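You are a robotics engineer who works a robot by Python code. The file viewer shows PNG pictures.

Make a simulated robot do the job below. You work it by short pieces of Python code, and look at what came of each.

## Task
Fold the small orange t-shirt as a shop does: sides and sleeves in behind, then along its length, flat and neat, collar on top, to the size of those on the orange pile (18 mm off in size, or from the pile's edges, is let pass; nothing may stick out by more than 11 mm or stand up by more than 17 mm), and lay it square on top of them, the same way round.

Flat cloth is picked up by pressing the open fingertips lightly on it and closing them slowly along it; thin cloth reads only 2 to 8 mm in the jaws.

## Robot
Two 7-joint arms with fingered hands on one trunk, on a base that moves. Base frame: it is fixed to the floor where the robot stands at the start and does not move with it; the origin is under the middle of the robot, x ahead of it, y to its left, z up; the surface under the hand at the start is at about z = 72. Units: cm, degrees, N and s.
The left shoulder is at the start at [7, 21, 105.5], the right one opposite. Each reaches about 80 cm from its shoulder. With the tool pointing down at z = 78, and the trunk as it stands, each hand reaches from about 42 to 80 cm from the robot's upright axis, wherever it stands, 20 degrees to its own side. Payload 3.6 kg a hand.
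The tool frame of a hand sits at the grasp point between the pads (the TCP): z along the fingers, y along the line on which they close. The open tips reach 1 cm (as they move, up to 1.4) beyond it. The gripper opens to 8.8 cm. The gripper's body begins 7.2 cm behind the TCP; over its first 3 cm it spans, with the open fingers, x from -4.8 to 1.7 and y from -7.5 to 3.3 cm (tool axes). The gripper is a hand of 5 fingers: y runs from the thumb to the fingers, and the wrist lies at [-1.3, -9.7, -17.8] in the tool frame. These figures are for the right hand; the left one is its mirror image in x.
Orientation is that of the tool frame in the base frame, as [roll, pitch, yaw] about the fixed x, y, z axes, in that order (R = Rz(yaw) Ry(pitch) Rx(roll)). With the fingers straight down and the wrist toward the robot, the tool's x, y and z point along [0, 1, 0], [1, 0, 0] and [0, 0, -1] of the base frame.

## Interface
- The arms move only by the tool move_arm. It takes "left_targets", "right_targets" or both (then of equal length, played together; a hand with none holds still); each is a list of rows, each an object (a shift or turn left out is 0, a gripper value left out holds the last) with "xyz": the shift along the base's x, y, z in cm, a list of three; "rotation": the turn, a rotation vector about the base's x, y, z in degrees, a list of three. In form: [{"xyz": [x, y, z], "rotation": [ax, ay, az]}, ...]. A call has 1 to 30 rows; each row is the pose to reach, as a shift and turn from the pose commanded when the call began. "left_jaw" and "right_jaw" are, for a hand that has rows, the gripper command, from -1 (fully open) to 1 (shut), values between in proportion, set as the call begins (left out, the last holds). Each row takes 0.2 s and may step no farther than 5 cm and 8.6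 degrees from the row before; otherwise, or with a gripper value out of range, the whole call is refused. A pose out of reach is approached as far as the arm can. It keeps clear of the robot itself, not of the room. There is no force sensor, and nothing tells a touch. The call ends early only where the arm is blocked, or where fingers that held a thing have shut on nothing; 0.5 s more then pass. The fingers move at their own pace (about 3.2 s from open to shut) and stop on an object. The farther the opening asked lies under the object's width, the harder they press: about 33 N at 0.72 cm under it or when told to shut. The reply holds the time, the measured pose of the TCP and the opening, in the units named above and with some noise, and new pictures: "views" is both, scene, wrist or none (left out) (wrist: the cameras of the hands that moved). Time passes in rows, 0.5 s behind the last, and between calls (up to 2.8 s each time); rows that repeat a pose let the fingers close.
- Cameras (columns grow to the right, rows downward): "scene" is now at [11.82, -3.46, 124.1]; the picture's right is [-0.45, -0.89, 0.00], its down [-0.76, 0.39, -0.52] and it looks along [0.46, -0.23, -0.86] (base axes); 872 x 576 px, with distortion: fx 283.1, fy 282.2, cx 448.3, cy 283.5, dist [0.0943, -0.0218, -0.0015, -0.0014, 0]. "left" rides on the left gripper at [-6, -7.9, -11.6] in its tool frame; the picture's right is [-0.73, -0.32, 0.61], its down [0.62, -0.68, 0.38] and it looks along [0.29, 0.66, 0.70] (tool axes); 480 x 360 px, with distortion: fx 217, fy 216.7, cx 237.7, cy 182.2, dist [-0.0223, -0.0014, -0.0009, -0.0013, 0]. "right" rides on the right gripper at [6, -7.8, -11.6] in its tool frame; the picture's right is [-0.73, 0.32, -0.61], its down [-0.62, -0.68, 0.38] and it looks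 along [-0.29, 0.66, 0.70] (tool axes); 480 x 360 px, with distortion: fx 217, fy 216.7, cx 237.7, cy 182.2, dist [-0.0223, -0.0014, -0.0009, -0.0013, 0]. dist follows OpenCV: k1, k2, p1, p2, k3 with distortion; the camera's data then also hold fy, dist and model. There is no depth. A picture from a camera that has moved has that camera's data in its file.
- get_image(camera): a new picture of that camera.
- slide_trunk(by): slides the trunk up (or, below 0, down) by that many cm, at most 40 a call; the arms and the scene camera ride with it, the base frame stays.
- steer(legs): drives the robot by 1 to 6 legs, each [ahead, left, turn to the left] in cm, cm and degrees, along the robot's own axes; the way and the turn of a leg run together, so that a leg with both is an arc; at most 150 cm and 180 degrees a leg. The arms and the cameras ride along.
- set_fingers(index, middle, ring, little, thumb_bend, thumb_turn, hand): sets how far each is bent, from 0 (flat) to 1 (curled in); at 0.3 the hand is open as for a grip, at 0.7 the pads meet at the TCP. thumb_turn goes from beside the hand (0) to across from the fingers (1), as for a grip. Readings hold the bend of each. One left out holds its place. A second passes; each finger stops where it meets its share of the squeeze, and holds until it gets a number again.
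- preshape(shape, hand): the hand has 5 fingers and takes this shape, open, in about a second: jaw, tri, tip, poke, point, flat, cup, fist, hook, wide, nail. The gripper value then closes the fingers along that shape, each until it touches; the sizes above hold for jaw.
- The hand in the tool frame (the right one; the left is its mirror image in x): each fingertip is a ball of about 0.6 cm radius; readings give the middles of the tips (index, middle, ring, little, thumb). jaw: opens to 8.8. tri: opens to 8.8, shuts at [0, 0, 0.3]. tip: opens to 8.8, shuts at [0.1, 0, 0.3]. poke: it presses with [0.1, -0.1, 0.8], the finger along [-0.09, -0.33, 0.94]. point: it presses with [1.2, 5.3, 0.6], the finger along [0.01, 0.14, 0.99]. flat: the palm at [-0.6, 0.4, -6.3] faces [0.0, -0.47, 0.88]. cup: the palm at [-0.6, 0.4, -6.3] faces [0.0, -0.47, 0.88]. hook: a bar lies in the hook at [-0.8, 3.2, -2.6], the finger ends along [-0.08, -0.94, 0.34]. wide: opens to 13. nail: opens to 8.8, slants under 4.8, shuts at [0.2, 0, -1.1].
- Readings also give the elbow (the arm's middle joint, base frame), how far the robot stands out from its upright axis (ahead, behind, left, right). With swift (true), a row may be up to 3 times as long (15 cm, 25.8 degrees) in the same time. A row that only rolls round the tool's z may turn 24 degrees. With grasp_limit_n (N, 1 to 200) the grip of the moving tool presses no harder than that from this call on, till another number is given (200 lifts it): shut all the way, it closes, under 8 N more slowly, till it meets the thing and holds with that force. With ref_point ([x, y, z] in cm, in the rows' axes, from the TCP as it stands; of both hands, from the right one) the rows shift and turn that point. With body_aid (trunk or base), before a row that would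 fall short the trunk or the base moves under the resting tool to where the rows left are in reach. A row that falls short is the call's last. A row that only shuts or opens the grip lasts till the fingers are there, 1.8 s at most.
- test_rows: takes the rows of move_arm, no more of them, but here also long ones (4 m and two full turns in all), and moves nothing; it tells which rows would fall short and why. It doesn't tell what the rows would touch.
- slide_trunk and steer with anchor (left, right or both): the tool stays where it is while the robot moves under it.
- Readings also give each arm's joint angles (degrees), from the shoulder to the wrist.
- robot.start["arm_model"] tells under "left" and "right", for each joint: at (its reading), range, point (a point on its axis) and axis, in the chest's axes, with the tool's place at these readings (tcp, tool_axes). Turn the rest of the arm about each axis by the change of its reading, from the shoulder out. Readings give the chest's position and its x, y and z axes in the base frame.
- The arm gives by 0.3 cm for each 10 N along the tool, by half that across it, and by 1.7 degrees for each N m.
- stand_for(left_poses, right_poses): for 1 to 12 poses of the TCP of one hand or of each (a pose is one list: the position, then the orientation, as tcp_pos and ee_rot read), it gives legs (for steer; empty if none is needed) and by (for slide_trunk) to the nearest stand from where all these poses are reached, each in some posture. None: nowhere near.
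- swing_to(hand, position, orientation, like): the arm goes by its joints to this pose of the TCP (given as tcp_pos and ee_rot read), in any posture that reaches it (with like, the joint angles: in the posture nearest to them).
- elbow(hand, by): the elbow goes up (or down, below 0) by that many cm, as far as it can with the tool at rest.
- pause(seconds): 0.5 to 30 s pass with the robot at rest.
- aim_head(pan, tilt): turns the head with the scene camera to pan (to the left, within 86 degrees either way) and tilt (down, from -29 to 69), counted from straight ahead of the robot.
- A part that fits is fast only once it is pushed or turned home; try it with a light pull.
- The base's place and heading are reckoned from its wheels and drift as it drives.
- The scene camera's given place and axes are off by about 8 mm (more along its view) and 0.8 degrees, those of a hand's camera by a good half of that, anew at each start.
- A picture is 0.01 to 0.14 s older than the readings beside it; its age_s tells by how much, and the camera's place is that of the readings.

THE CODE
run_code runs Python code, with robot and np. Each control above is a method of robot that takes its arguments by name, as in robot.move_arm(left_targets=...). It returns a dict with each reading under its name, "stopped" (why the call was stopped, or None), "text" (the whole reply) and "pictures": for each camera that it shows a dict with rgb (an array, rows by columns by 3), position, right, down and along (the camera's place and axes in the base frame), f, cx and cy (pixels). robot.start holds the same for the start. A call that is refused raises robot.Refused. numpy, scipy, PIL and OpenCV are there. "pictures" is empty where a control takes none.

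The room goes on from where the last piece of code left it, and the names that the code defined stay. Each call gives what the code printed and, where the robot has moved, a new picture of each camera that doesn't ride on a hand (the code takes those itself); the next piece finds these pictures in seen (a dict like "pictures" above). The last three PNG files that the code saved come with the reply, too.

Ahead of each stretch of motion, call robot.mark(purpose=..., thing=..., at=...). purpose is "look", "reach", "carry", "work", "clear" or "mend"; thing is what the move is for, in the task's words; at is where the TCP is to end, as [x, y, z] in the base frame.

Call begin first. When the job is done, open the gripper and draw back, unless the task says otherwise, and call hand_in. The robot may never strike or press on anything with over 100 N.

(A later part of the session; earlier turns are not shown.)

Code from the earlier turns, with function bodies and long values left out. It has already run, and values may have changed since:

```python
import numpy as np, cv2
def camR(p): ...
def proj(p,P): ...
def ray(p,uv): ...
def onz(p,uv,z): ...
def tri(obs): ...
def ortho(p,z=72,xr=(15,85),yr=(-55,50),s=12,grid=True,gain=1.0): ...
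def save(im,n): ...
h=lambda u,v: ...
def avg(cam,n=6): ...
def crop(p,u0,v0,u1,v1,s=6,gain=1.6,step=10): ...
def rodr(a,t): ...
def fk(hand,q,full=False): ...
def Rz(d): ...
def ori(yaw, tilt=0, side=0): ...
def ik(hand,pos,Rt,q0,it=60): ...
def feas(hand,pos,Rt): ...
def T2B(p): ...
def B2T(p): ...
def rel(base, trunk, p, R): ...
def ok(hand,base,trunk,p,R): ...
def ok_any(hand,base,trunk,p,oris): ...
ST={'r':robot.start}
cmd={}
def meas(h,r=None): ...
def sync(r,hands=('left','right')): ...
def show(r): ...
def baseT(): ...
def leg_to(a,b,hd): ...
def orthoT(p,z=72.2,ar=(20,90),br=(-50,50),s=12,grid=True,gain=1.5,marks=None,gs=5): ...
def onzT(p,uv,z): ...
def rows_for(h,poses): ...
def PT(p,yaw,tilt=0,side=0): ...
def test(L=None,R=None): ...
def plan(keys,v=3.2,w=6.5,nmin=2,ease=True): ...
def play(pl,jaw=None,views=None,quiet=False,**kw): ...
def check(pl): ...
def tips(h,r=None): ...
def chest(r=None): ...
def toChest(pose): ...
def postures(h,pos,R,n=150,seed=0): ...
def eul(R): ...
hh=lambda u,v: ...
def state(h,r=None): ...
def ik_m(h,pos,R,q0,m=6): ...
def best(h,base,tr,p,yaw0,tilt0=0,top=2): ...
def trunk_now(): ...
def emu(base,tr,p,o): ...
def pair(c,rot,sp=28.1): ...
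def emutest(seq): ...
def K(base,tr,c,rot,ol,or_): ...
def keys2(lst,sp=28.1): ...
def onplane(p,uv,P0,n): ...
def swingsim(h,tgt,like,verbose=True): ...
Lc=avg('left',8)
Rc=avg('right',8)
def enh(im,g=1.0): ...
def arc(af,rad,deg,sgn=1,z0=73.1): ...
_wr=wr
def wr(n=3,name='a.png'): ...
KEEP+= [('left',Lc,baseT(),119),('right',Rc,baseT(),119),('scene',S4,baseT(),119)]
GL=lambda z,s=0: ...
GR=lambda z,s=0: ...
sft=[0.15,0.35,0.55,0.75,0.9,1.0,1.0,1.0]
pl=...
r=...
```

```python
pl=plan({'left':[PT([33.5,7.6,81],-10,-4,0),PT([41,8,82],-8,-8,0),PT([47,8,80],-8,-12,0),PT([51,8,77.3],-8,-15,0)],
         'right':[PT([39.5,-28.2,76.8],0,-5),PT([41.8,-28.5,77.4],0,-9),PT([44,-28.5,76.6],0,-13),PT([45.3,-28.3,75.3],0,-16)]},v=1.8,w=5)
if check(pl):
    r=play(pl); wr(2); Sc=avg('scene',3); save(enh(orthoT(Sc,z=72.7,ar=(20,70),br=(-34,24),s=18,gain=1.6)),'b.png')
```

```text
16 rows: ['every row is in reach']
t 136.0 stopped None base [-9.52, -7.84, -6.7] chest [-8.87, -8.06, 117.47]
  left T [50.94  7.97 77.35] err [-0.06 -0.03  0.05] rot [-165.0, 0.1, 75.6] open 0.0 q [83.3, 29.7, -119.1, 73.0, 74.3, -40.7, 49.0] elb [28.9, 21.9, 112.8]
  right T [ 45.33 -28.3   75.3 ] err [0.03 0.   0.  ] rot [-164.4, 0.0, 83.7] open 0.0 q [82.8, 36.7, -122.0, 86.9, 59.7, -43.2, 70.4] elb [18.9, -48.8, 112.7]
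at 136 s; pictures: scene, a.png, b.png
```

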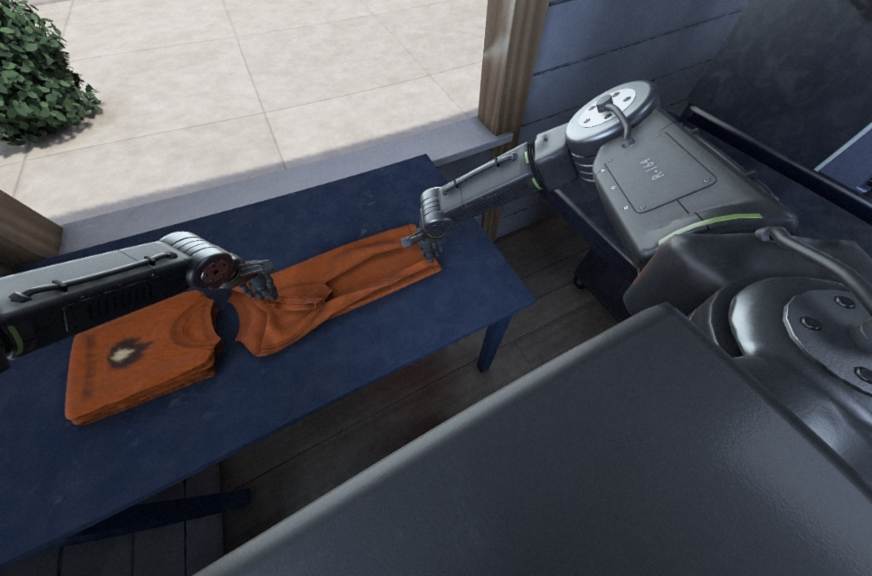

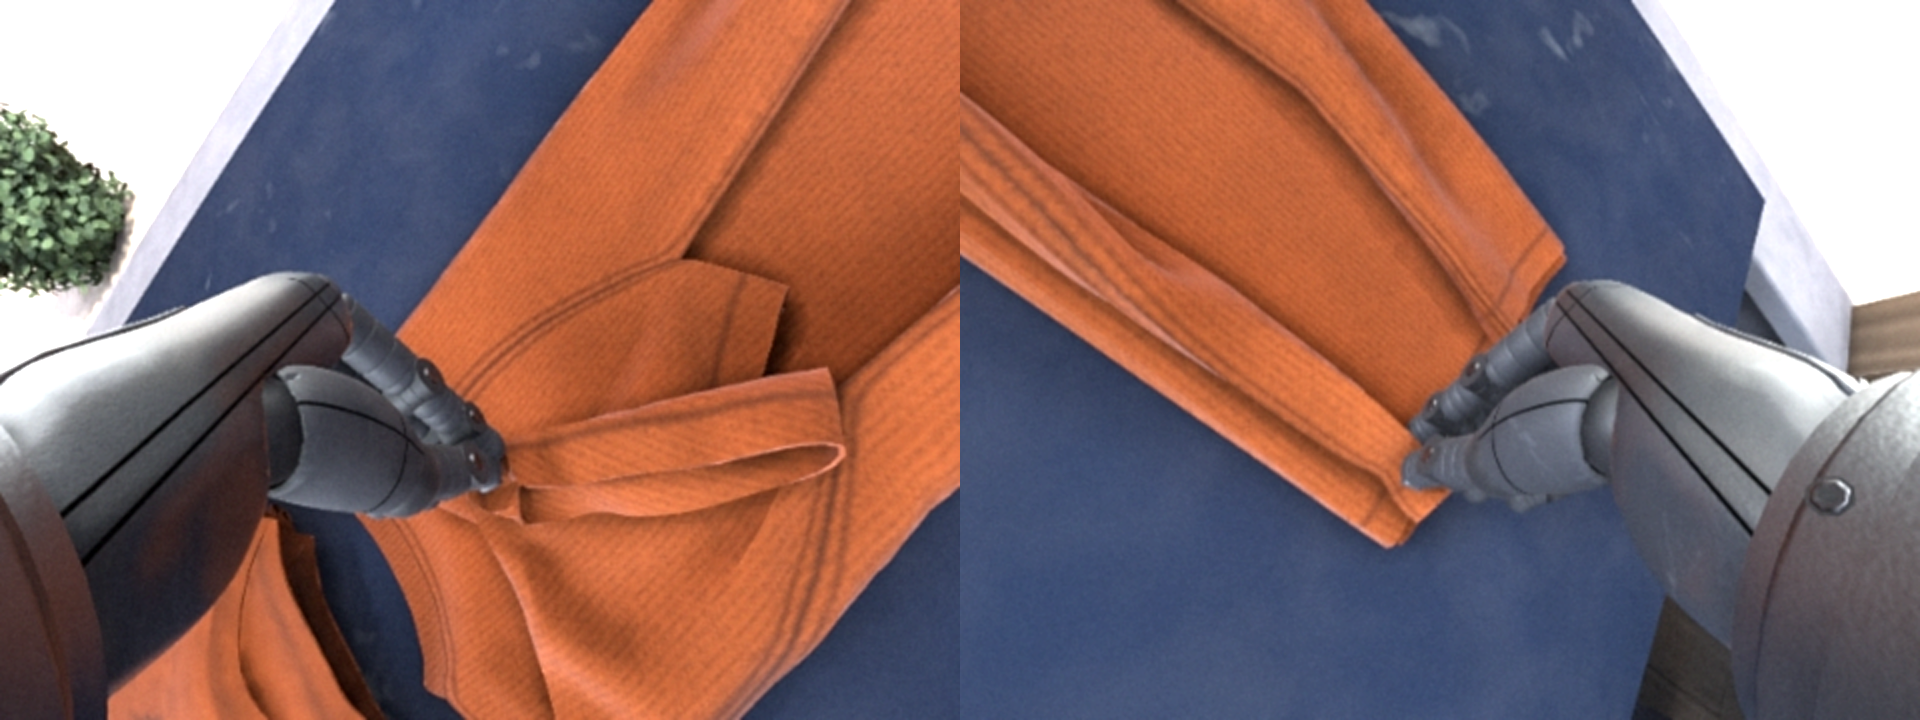

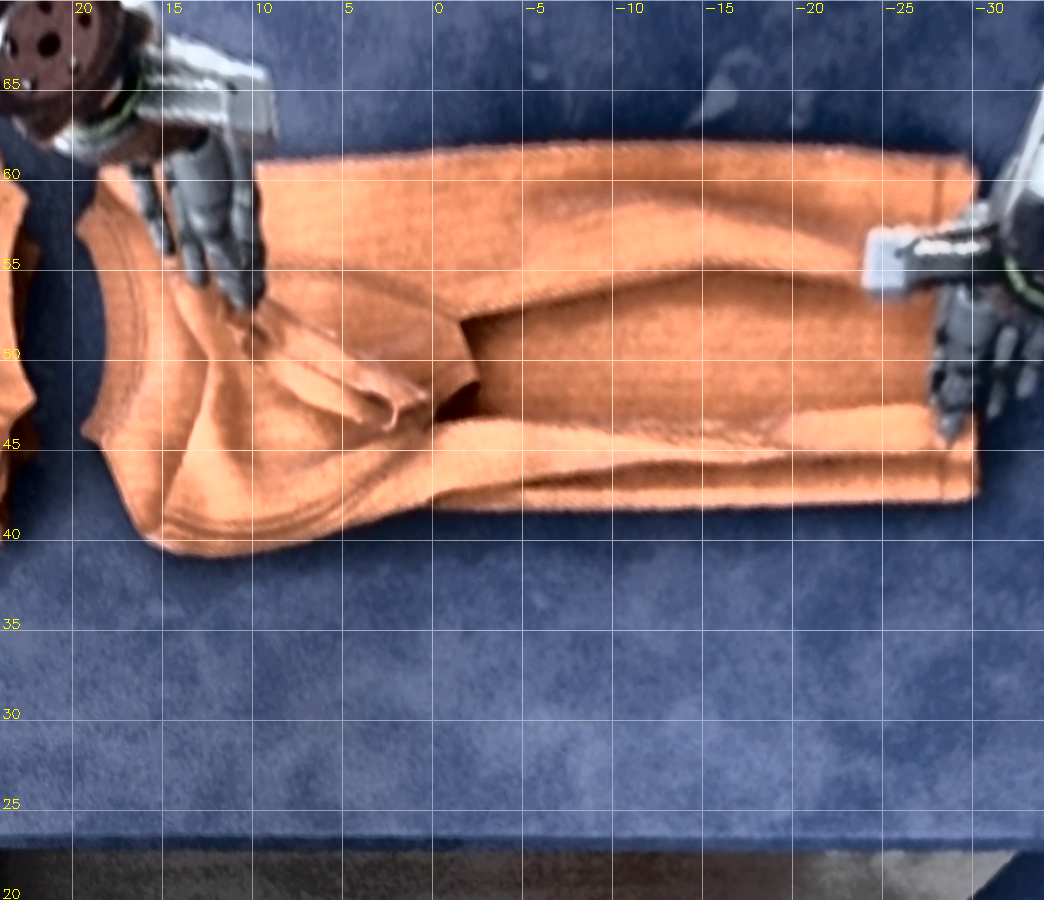

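```python
pl=plan({'left':[PT([53.8,6.8,76.4],-8,-17,0)],'right':[PT([45.4,-28.3,74.7],0,-18)]},v=0.8,w=5)
if check(pl):
    r=play(pl); wr(2); Sc=avg('scene',3); save(enh(orthoT(Sc,z=72.7,ar=(32,70),br=(-34,24),s=22,gain=1.6)),'b.png')
```

```text
6 rows: ['every row is in reach']
t 137.9 stopped None base [-9.52, -7.84, -6.7] chest [-8.86, -8.08, 117.47]
  left T [53.84  6.81 76.36] err [ 0.04  0.   -0.04] rot [-163.3, -0.2, 75.6] open 0.0 q [79.2, 22.6, -115.3, 58.2, 82.8, -42.5, 37.3] elb [29.5, 18.1, 110.8]
  right T [ 45.38 -28.28  74.76] err [-0.02  0.02  0.06] rot [-162.1, -0.2, 83.7] open 0.0 q [82.2, 35.4, -121.8, 84.0, 64.4, -43.0, 66.2] elb [19.3, -48.3, 112.4]
at 139 s; pictures: scene, a.png, b.png
```

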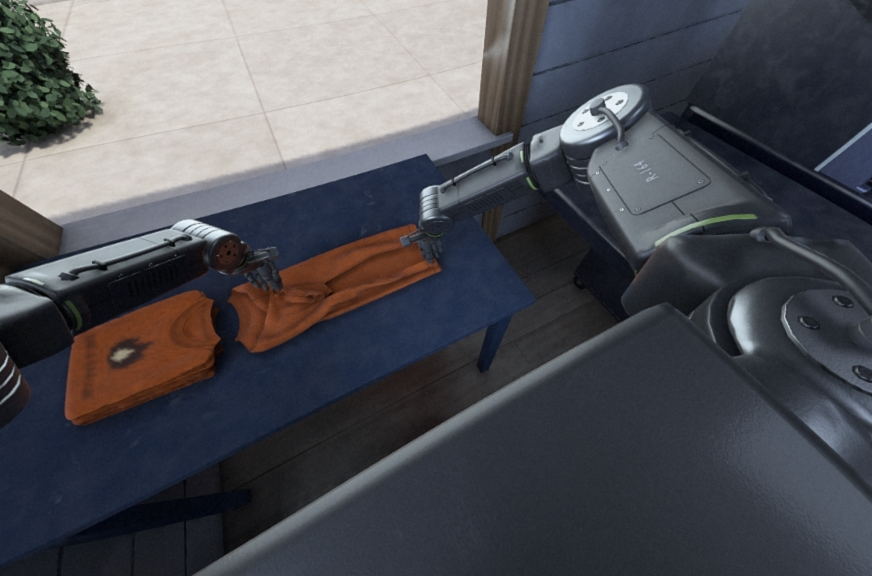

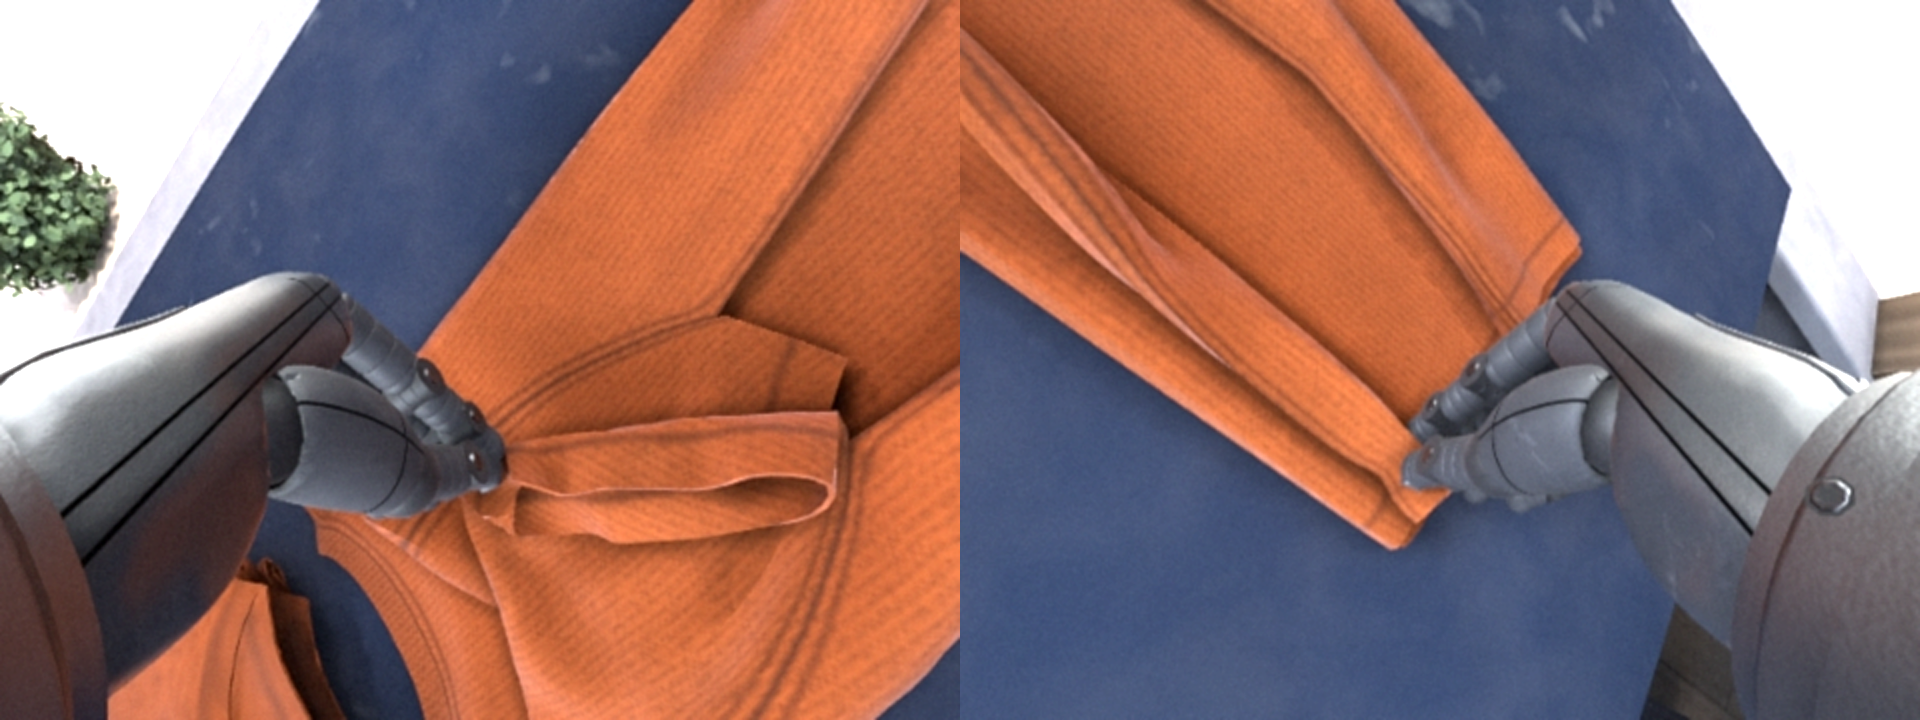

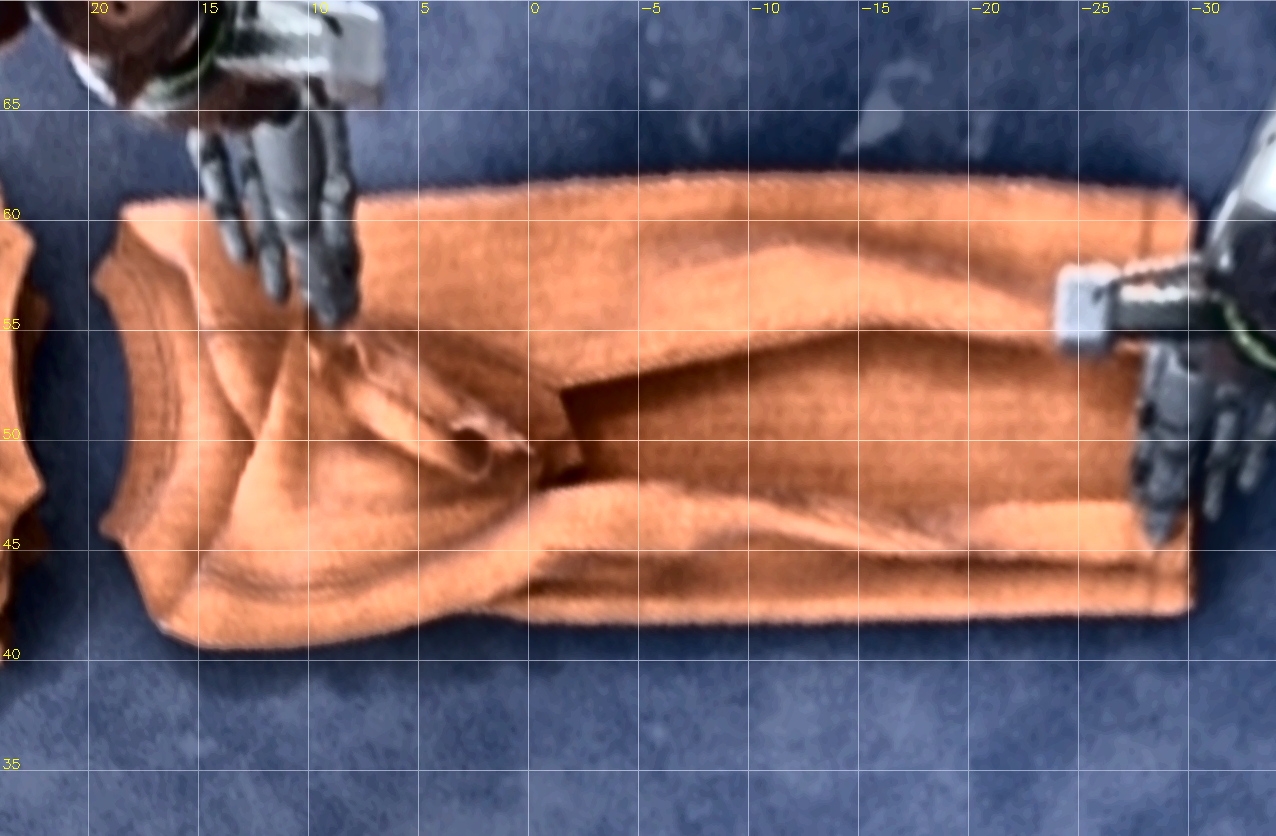

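```python
show(ST['r'])
robot.mark(purpose='clear',thing='the near side of the small orange t-shirt',at=T2B([51,6.5,80]).tolist())
pl=plan({'left':[PT([51.5,6,80],-8,-3,0)],'right':[PT([44.5,-27.8,78],0,-3,0)]},v=1.1,w=4)
pl={h:[cmd[h]]*4+pl[h] for h in pl}
if check(pl):
    r=play(pl,jaw=0.3); wr(3); Sc=avg('scene',3); KEEP.append(('scene',Sc,baseT(),r['t'])); save(enh(orthoT(Sc,z=72.7,ar=(32,70),br=(-34,24),s=22,gain=1.6)),'b.png')
```

```text
t 137.9 stopped None base [-9.52, -7.84, -6.7] chest [-8.86, -8.08, 117.47]
  left T [53.84  6.81 76.36] err [ 0.04  0.   -0.04] rot [-163.3, -0.2, 75.6] open 0.0 q [79.2, 22.6, -115.3, 58.2, 82.8, -42.5, 37.3] elb [29.5, 18.1, 110.8]
  right T [ 45.38 -28.28  74.76] err [-0.02  0.02  0.06] rot [-162.1, -0.2, 83.7] open 0.0 q [82.2, 35.4, -121.8, 84.0, 64.4, -43.0, 66.2] elb [19.3, -48.3, 112.4]
10 rows: ['every row is in reach']
t 142.1 stopped None base [-9.52, -7.84, -6.7] chest [-8.91, -8.06, 117.44]
  left T [51.48  5.96 80.07] err [-0.03 -0.03  0.07] rot [-177.0, 0.1, 75.8] open 3.15 q [86.4, 32.8, -120.7, 85.2, 49.8, -38.9, 73.2] elb [28.5, 23.5, 114.3]
  right T [ 44.47 -27.83  78.03] err [-0.03 -0.02  0.03] rot [-177.1, 0.2, 83.7] open 3.07 q [82.0, 43.4, -119.3, 101.4, 33.7, -49.2, 89.2] elb [16.5, -51.5, 112.7]
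at 142 s; pictures: scene, a.png, b.png
```

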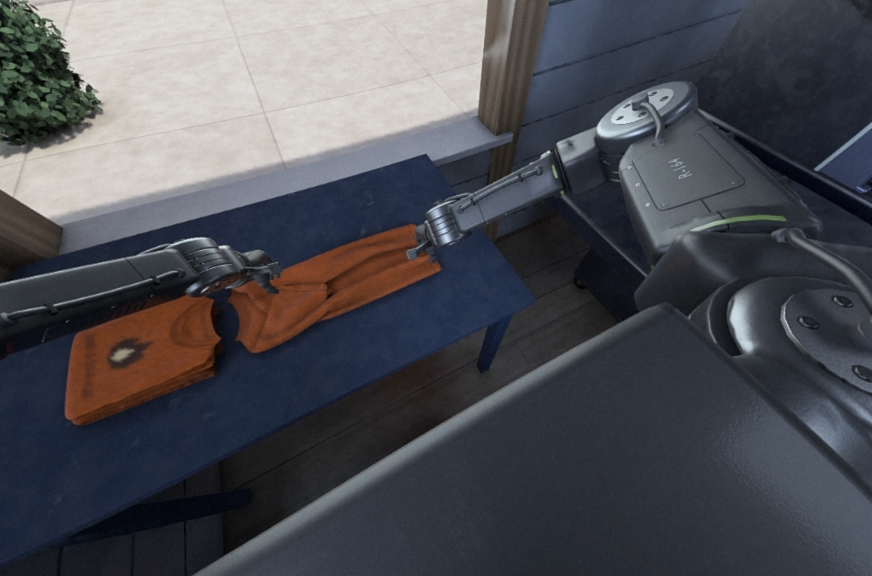

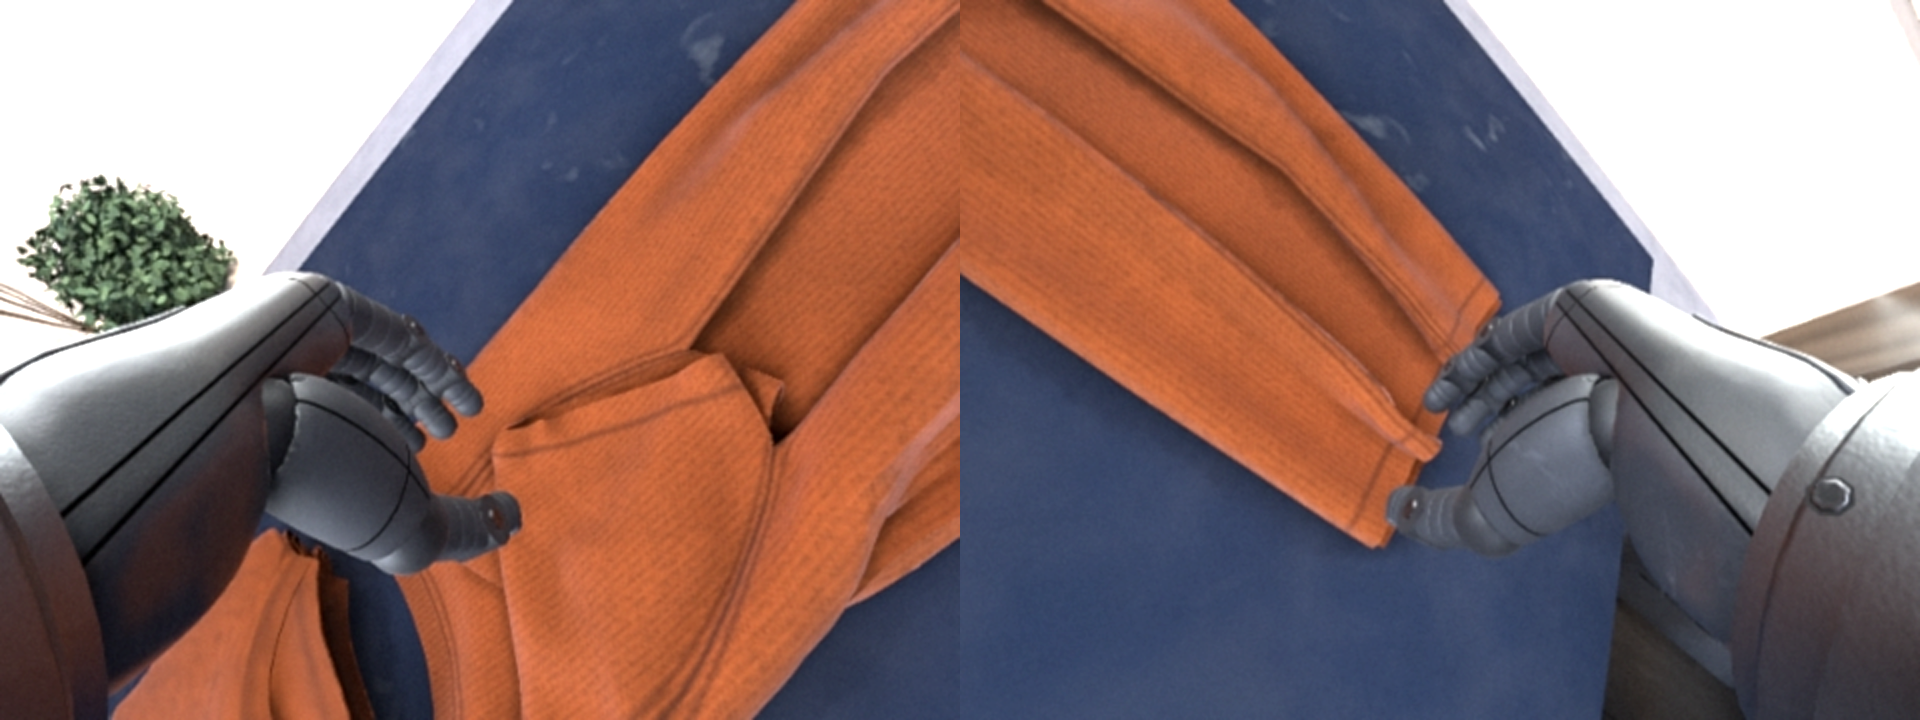

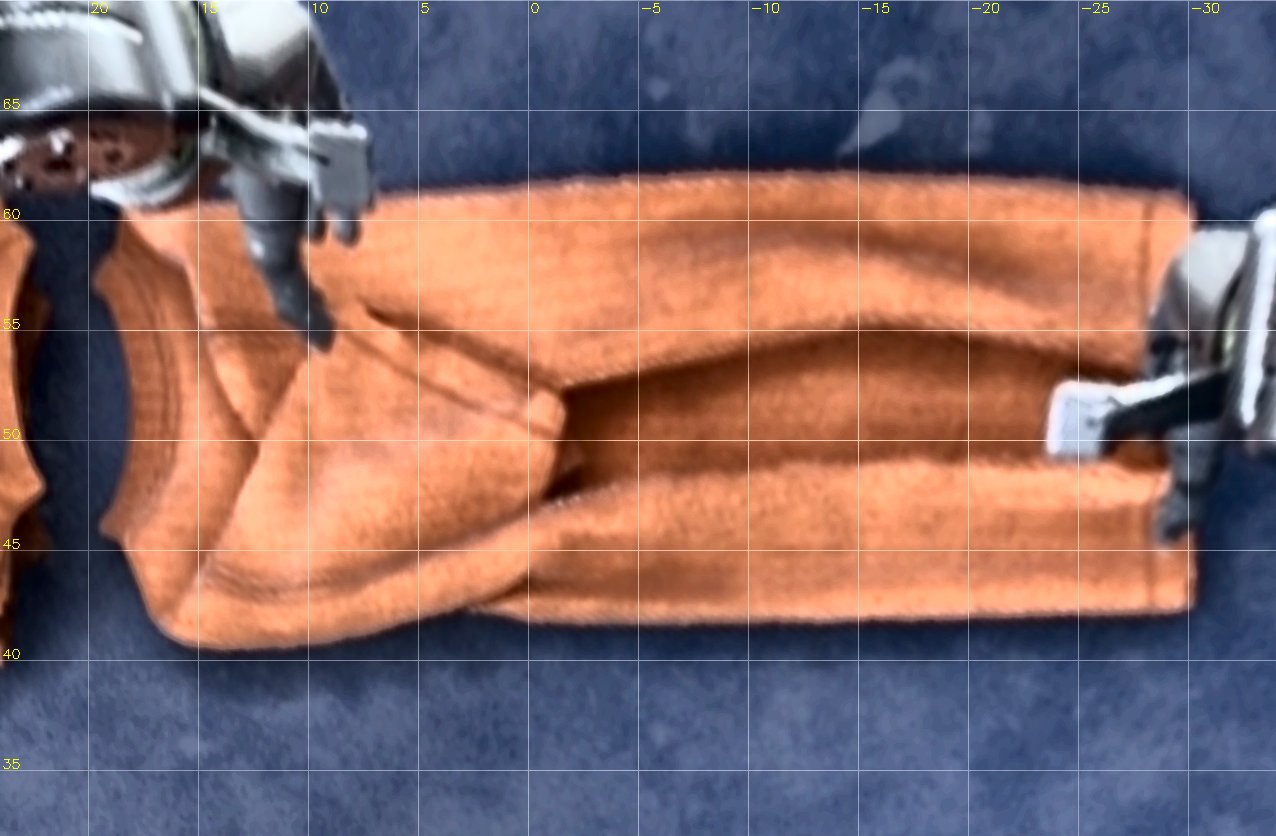

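```python
S5=Sc; L5=Lc; R5=Rc
prof=[(-28,73,0),(-26,78,3),(-18,85,10),(-7,89.5,17),(3,86,23),(11,80.5,27),(15.5,76,30)]
for farh in ('right','left'):
  for base,tr in (((7,2,0),3),((7,-2,0),3),((7,-6,0),4),((7,-2,0),8)):
    aL,aR=((44.3,58.8) if farh=='right' else (58.8,44.3))
    seq=[(base,tr,[aL,-12,84],(-50,0,0),[aR,-29,82],(45,0,0))]
    for b,z,t in prof: seq.append((base,tr,[aL,b,z],(-90,t,0),[aR,b,z],(90,-t*0.7,0)))
    print(farh,base,tr,end=' '); emutest(seq)
```

```text
right (7, 2, 0) 3 ['every row is in reach']
right (7, -2, 0) 3 ['every row is in reach']
right (7, -6, 0) 4 ['right hand would fall short: row 8 (row 8: joint 2 at its end (1 is at the shoulder); short by 4.1 cm and 1.0 degrees; no clear posture reaches the last pose from here; it does with the base 7.1 cm ahead and 7.1 to the left and the trunk moved by -30.0; with body_aid the robot looks for a place from which the rows are in reach)']
right (7, -2, 0) 8 ["right hand would fall short: row 8 (row 8: the arm would meet the robot's body; short by 1.5 cm and 0.0 degrees; no clear posture reaches the last pose from here; it does with the base 10.0 cm ahead and 0.0 to the left; with body_aid the robot looks for a place from which the rows are in reach)"]
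left (7, 2, 0) 3 ['left hand would fall short: row 2, 3 (row 2: joint 2 at its end (1 is at the shoulder); short by 5.4 cm and 11.0 degrees; another posture of the arm reaches the last pose; with body_aid the robot looks for a place from which the rows are in reach)']
left (7, -2, 0) 3 ["left hand would fall short: row 2, 3 (row 2: the arm would meet the robot's body; short by 2.3 cm and 5.0 degrees; another posture of the arm reaches the last pose; with body_aid the robot looks for a place from which the rows are in reach)"]
left (7, -6, 0) 4 ['every row is in reach']
left (7, -2, 0) 8 ['left hand would fall short: row 2, 3 (row 2: joint 2 at its end (1 is at the shoulder); short by 3.9 cm and 8.0 degrees; another posture of the arm reaches the last pose; with body_aid the robot looks for a place from which the rows are in reach)']
at 142 s; pictures: scene
```

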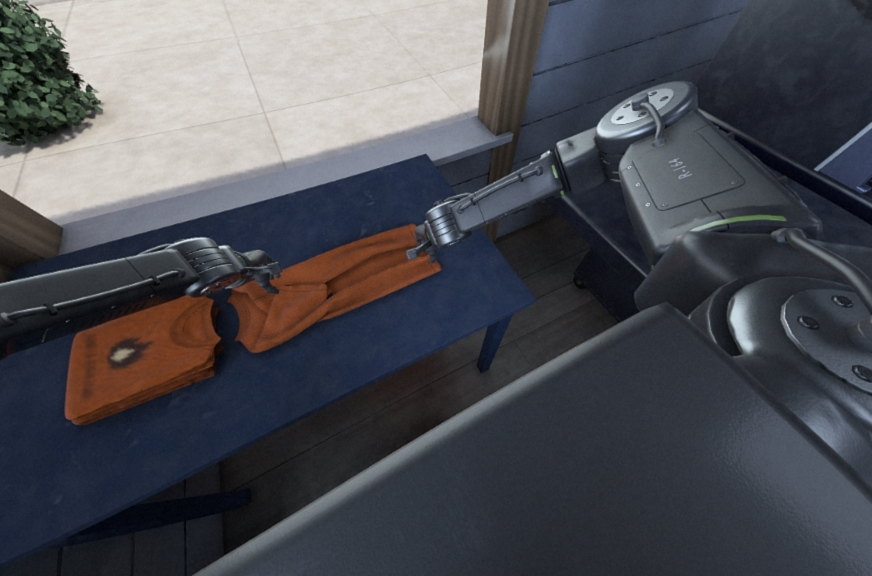

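```python
robot.mark(purpose='reach',thing='the hem corners of the small orange t-shirt',at=T2B([44.3,-28,73]).tolist())
r=robot.steer(legs=[leg_to(6.8,1,0)]); sync(r); show(r); print(baseT())
Sc=avg('scene',4); KEEP.append(('scene',Sc,baseT(),r['t'])); S6=Sc
save(enh(orthoT(Sc,z=72.9,ar=(32,70),br=(-34,50),s=18,gain=1.6)),'b.png'); wr(3)
```

```text
t 144.5 stopped None base [6.99, 0.15, -5.8] chest [7.39, 0.18, 117.44]
  left T [66.62 16.63 80.02] err [0. 0. 0.] rot [-177.0, 0.1, 76.4] open 3.15 q [86.4, 32.8, -120.7, 85.1, 49.9, -38.8, 73.1] elb [44.5, 32.1, 114.3]
  right T [ 59.97 -17.22  78.07] err [0. 0. 0.] rot [-177.1, -0.2, 84.3] open 3.07 q [82.0, 43.6, -119.2, 101.4, 33.7, -48.9, 89.2] elb [33.2, -43.0, 112.7]
[6.93 0.92 0.5 ]
at 145 s; pictures: scene, b.png, a.png
```

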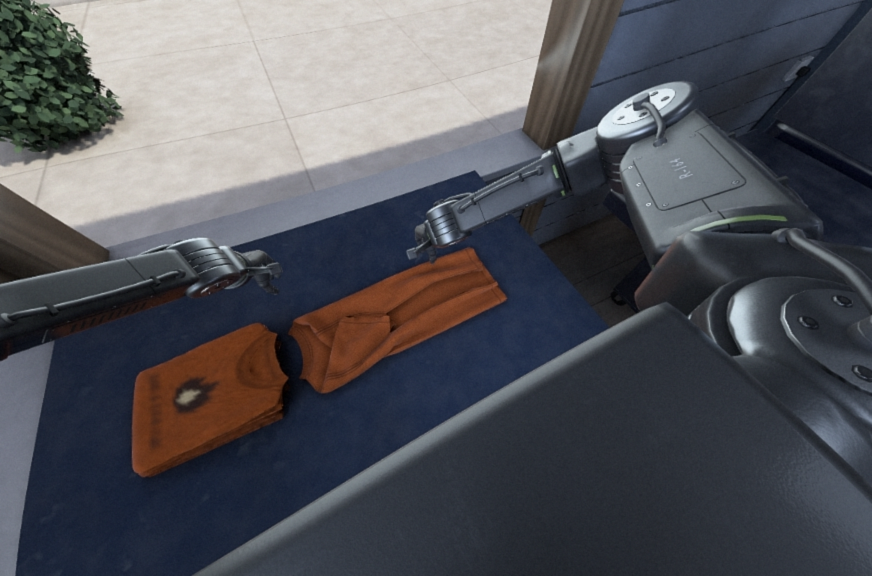

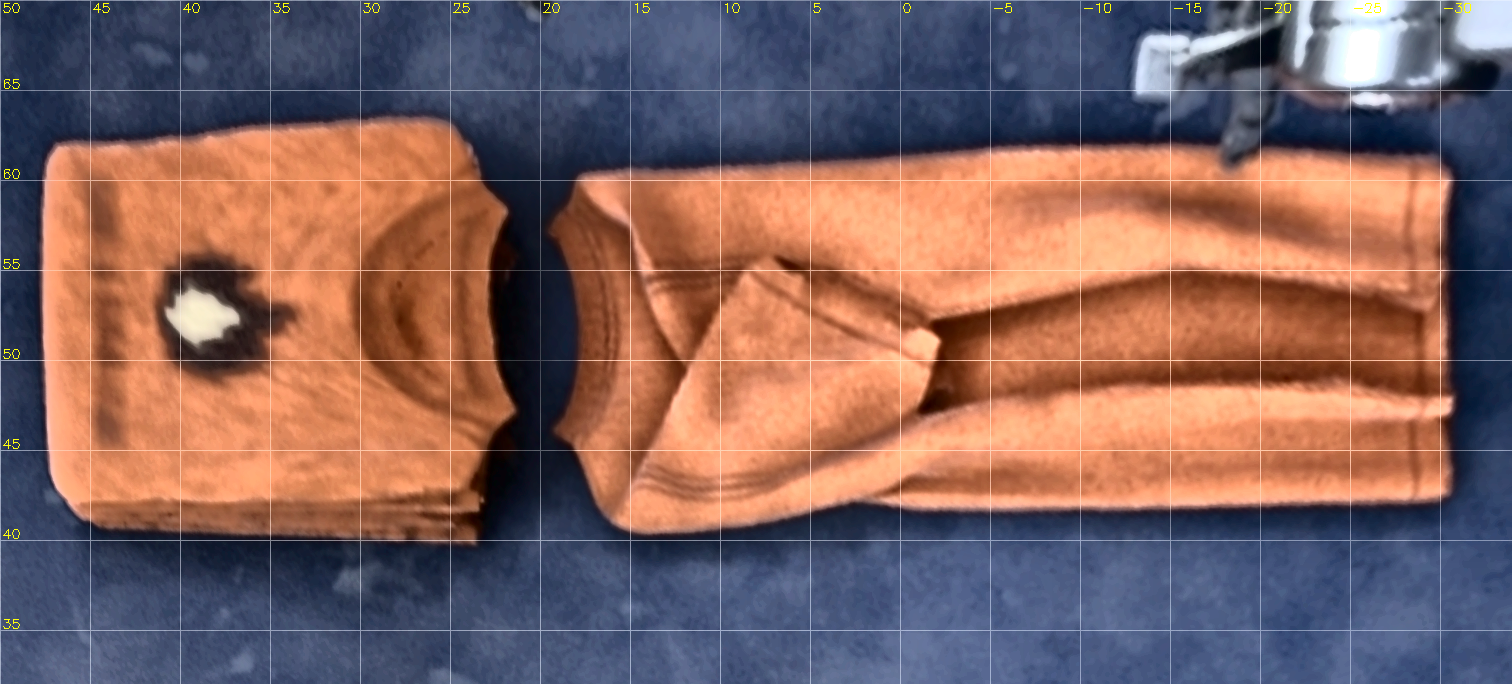

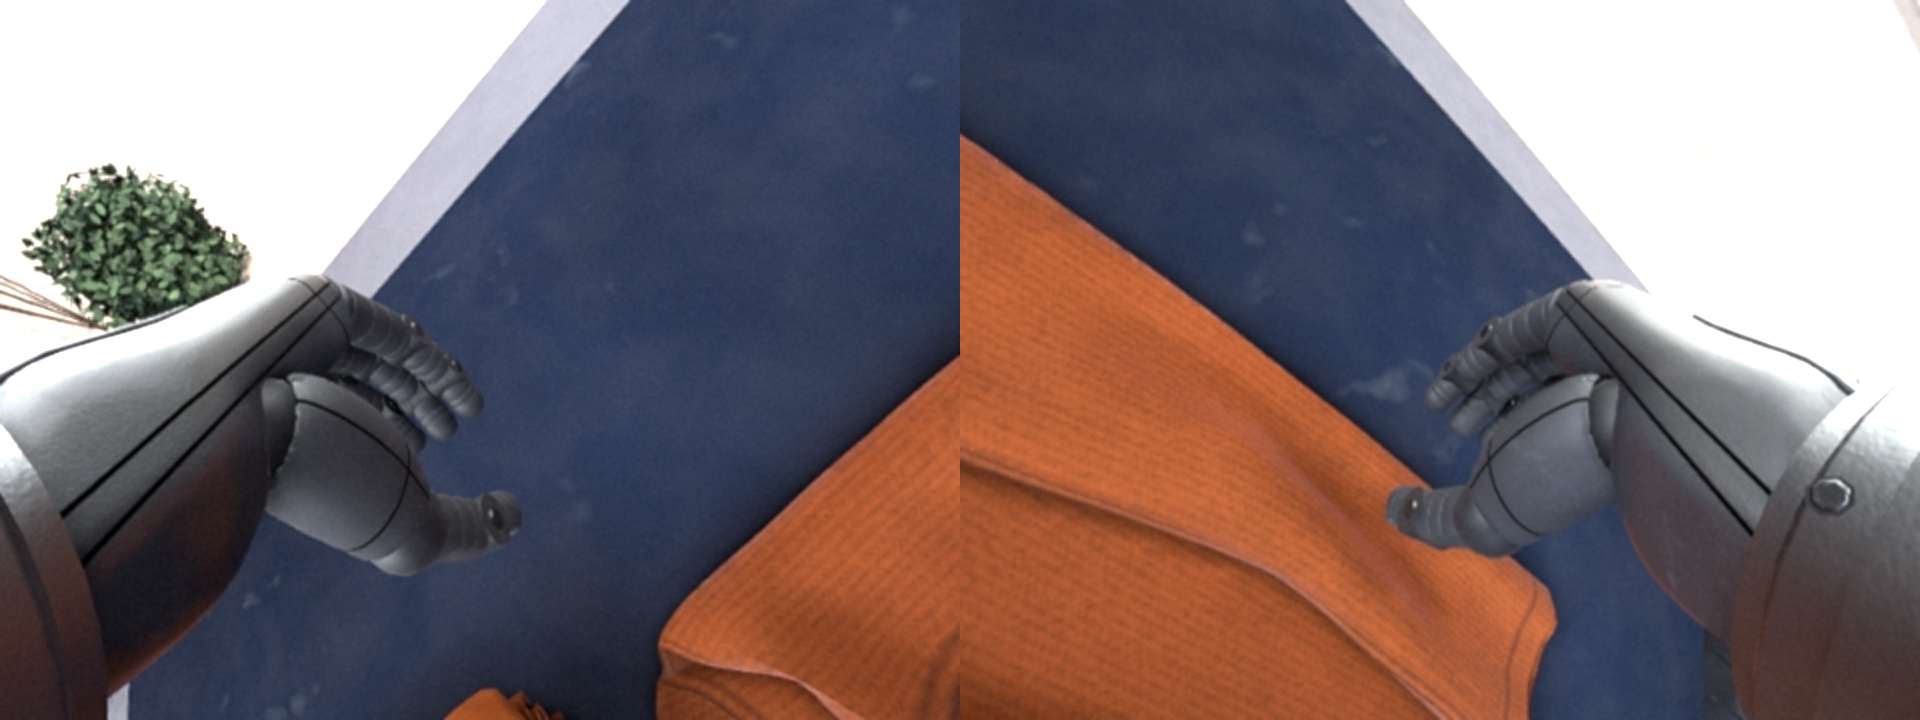

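```python
HL=lambda b,z,t=1.5:PT([44.4,b,z],-90,t,0); HR=lambda b,z,t=1.0:PT([58.3,b,z],90,t,0)
k1={'left':[PT([57,11,84],-35,0,0),PT([49,2,85.5],-65,0,0)],'right':[PT([60,-22,83],28,0,0),PT([59,-26,85.5],60,0,0)]}
k2={'left':[PT([45,-14,85.5],-85,1,0),HL(-28.1,85.5)],'right':[PT([58.5,-27.5,85.5],80,1,0),HR(-28.1,85.5)]}
if check(plan({h:k1[h]+k2[h] for h in k1},v=3.4,w=7)):
    r=play(plan(k1,v=3.4,w=7),jaw=0.35,quiet=True); wr(2,'b.png'); L6=Lc
    r=play(plan(k2,v=3.4,w=7),quiet=True)
    r=robot.slide_trunk(by=-9.0); sync(r); show(r); wr(3)
    tl,tr=tips('left'),tips('right'); print(tl,tr)
    save(np.hstack([orthoT(p,z=73,ar=(38,66),br=(-36,-12),s=28,gain=1.2,marks=np.r_[tl,tr]) for p in (Lc,Rc)]),'c.png')
```

```text
20 rows: ['every row is in reach']
t 152.7 stopped None base [7.0, 0.15, -5.8] chest [7.3, 0.0, 108.57]
  left T [ 44.42 -28.12  76.6 ] err [0. 0. 0.] rot [178.6, -0.1, -6.2] open 3.0 q [71.0, -16.6, -96.6, 68.0, 76.2, -44.0, -4.9] elb [41.7, 6.2, 99.0]
  right T [ 58.3  -28.06  76.57] err [0. 0. 0.] rot [179.0, 0.1, 173.7] open 2.89 q [82.6, 57.4, -105.7, 76.3, 132.9, -60.5, -89.4] elb [27.8, -47.5, 105.4]
[[ 43.96 -30.11  76.39]
 [ 45.34 -30.08  76.33]
 [ 46.74 -30.19  76.65]
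 [ 48.1  -30.28  77.64]
 [ 44.38 -26.    76.35]] [[ 57.77 -26.06  76.26]
 [ 59.27 -25.97  76.15]
 [ 60.65 -25.88  76.7 ]
 [ 61.75 -25.82  77.59]
 [ 58.31 -30.1   76.35]]
at 153 s; pictures: scene, b.png, a.png, c.png
```

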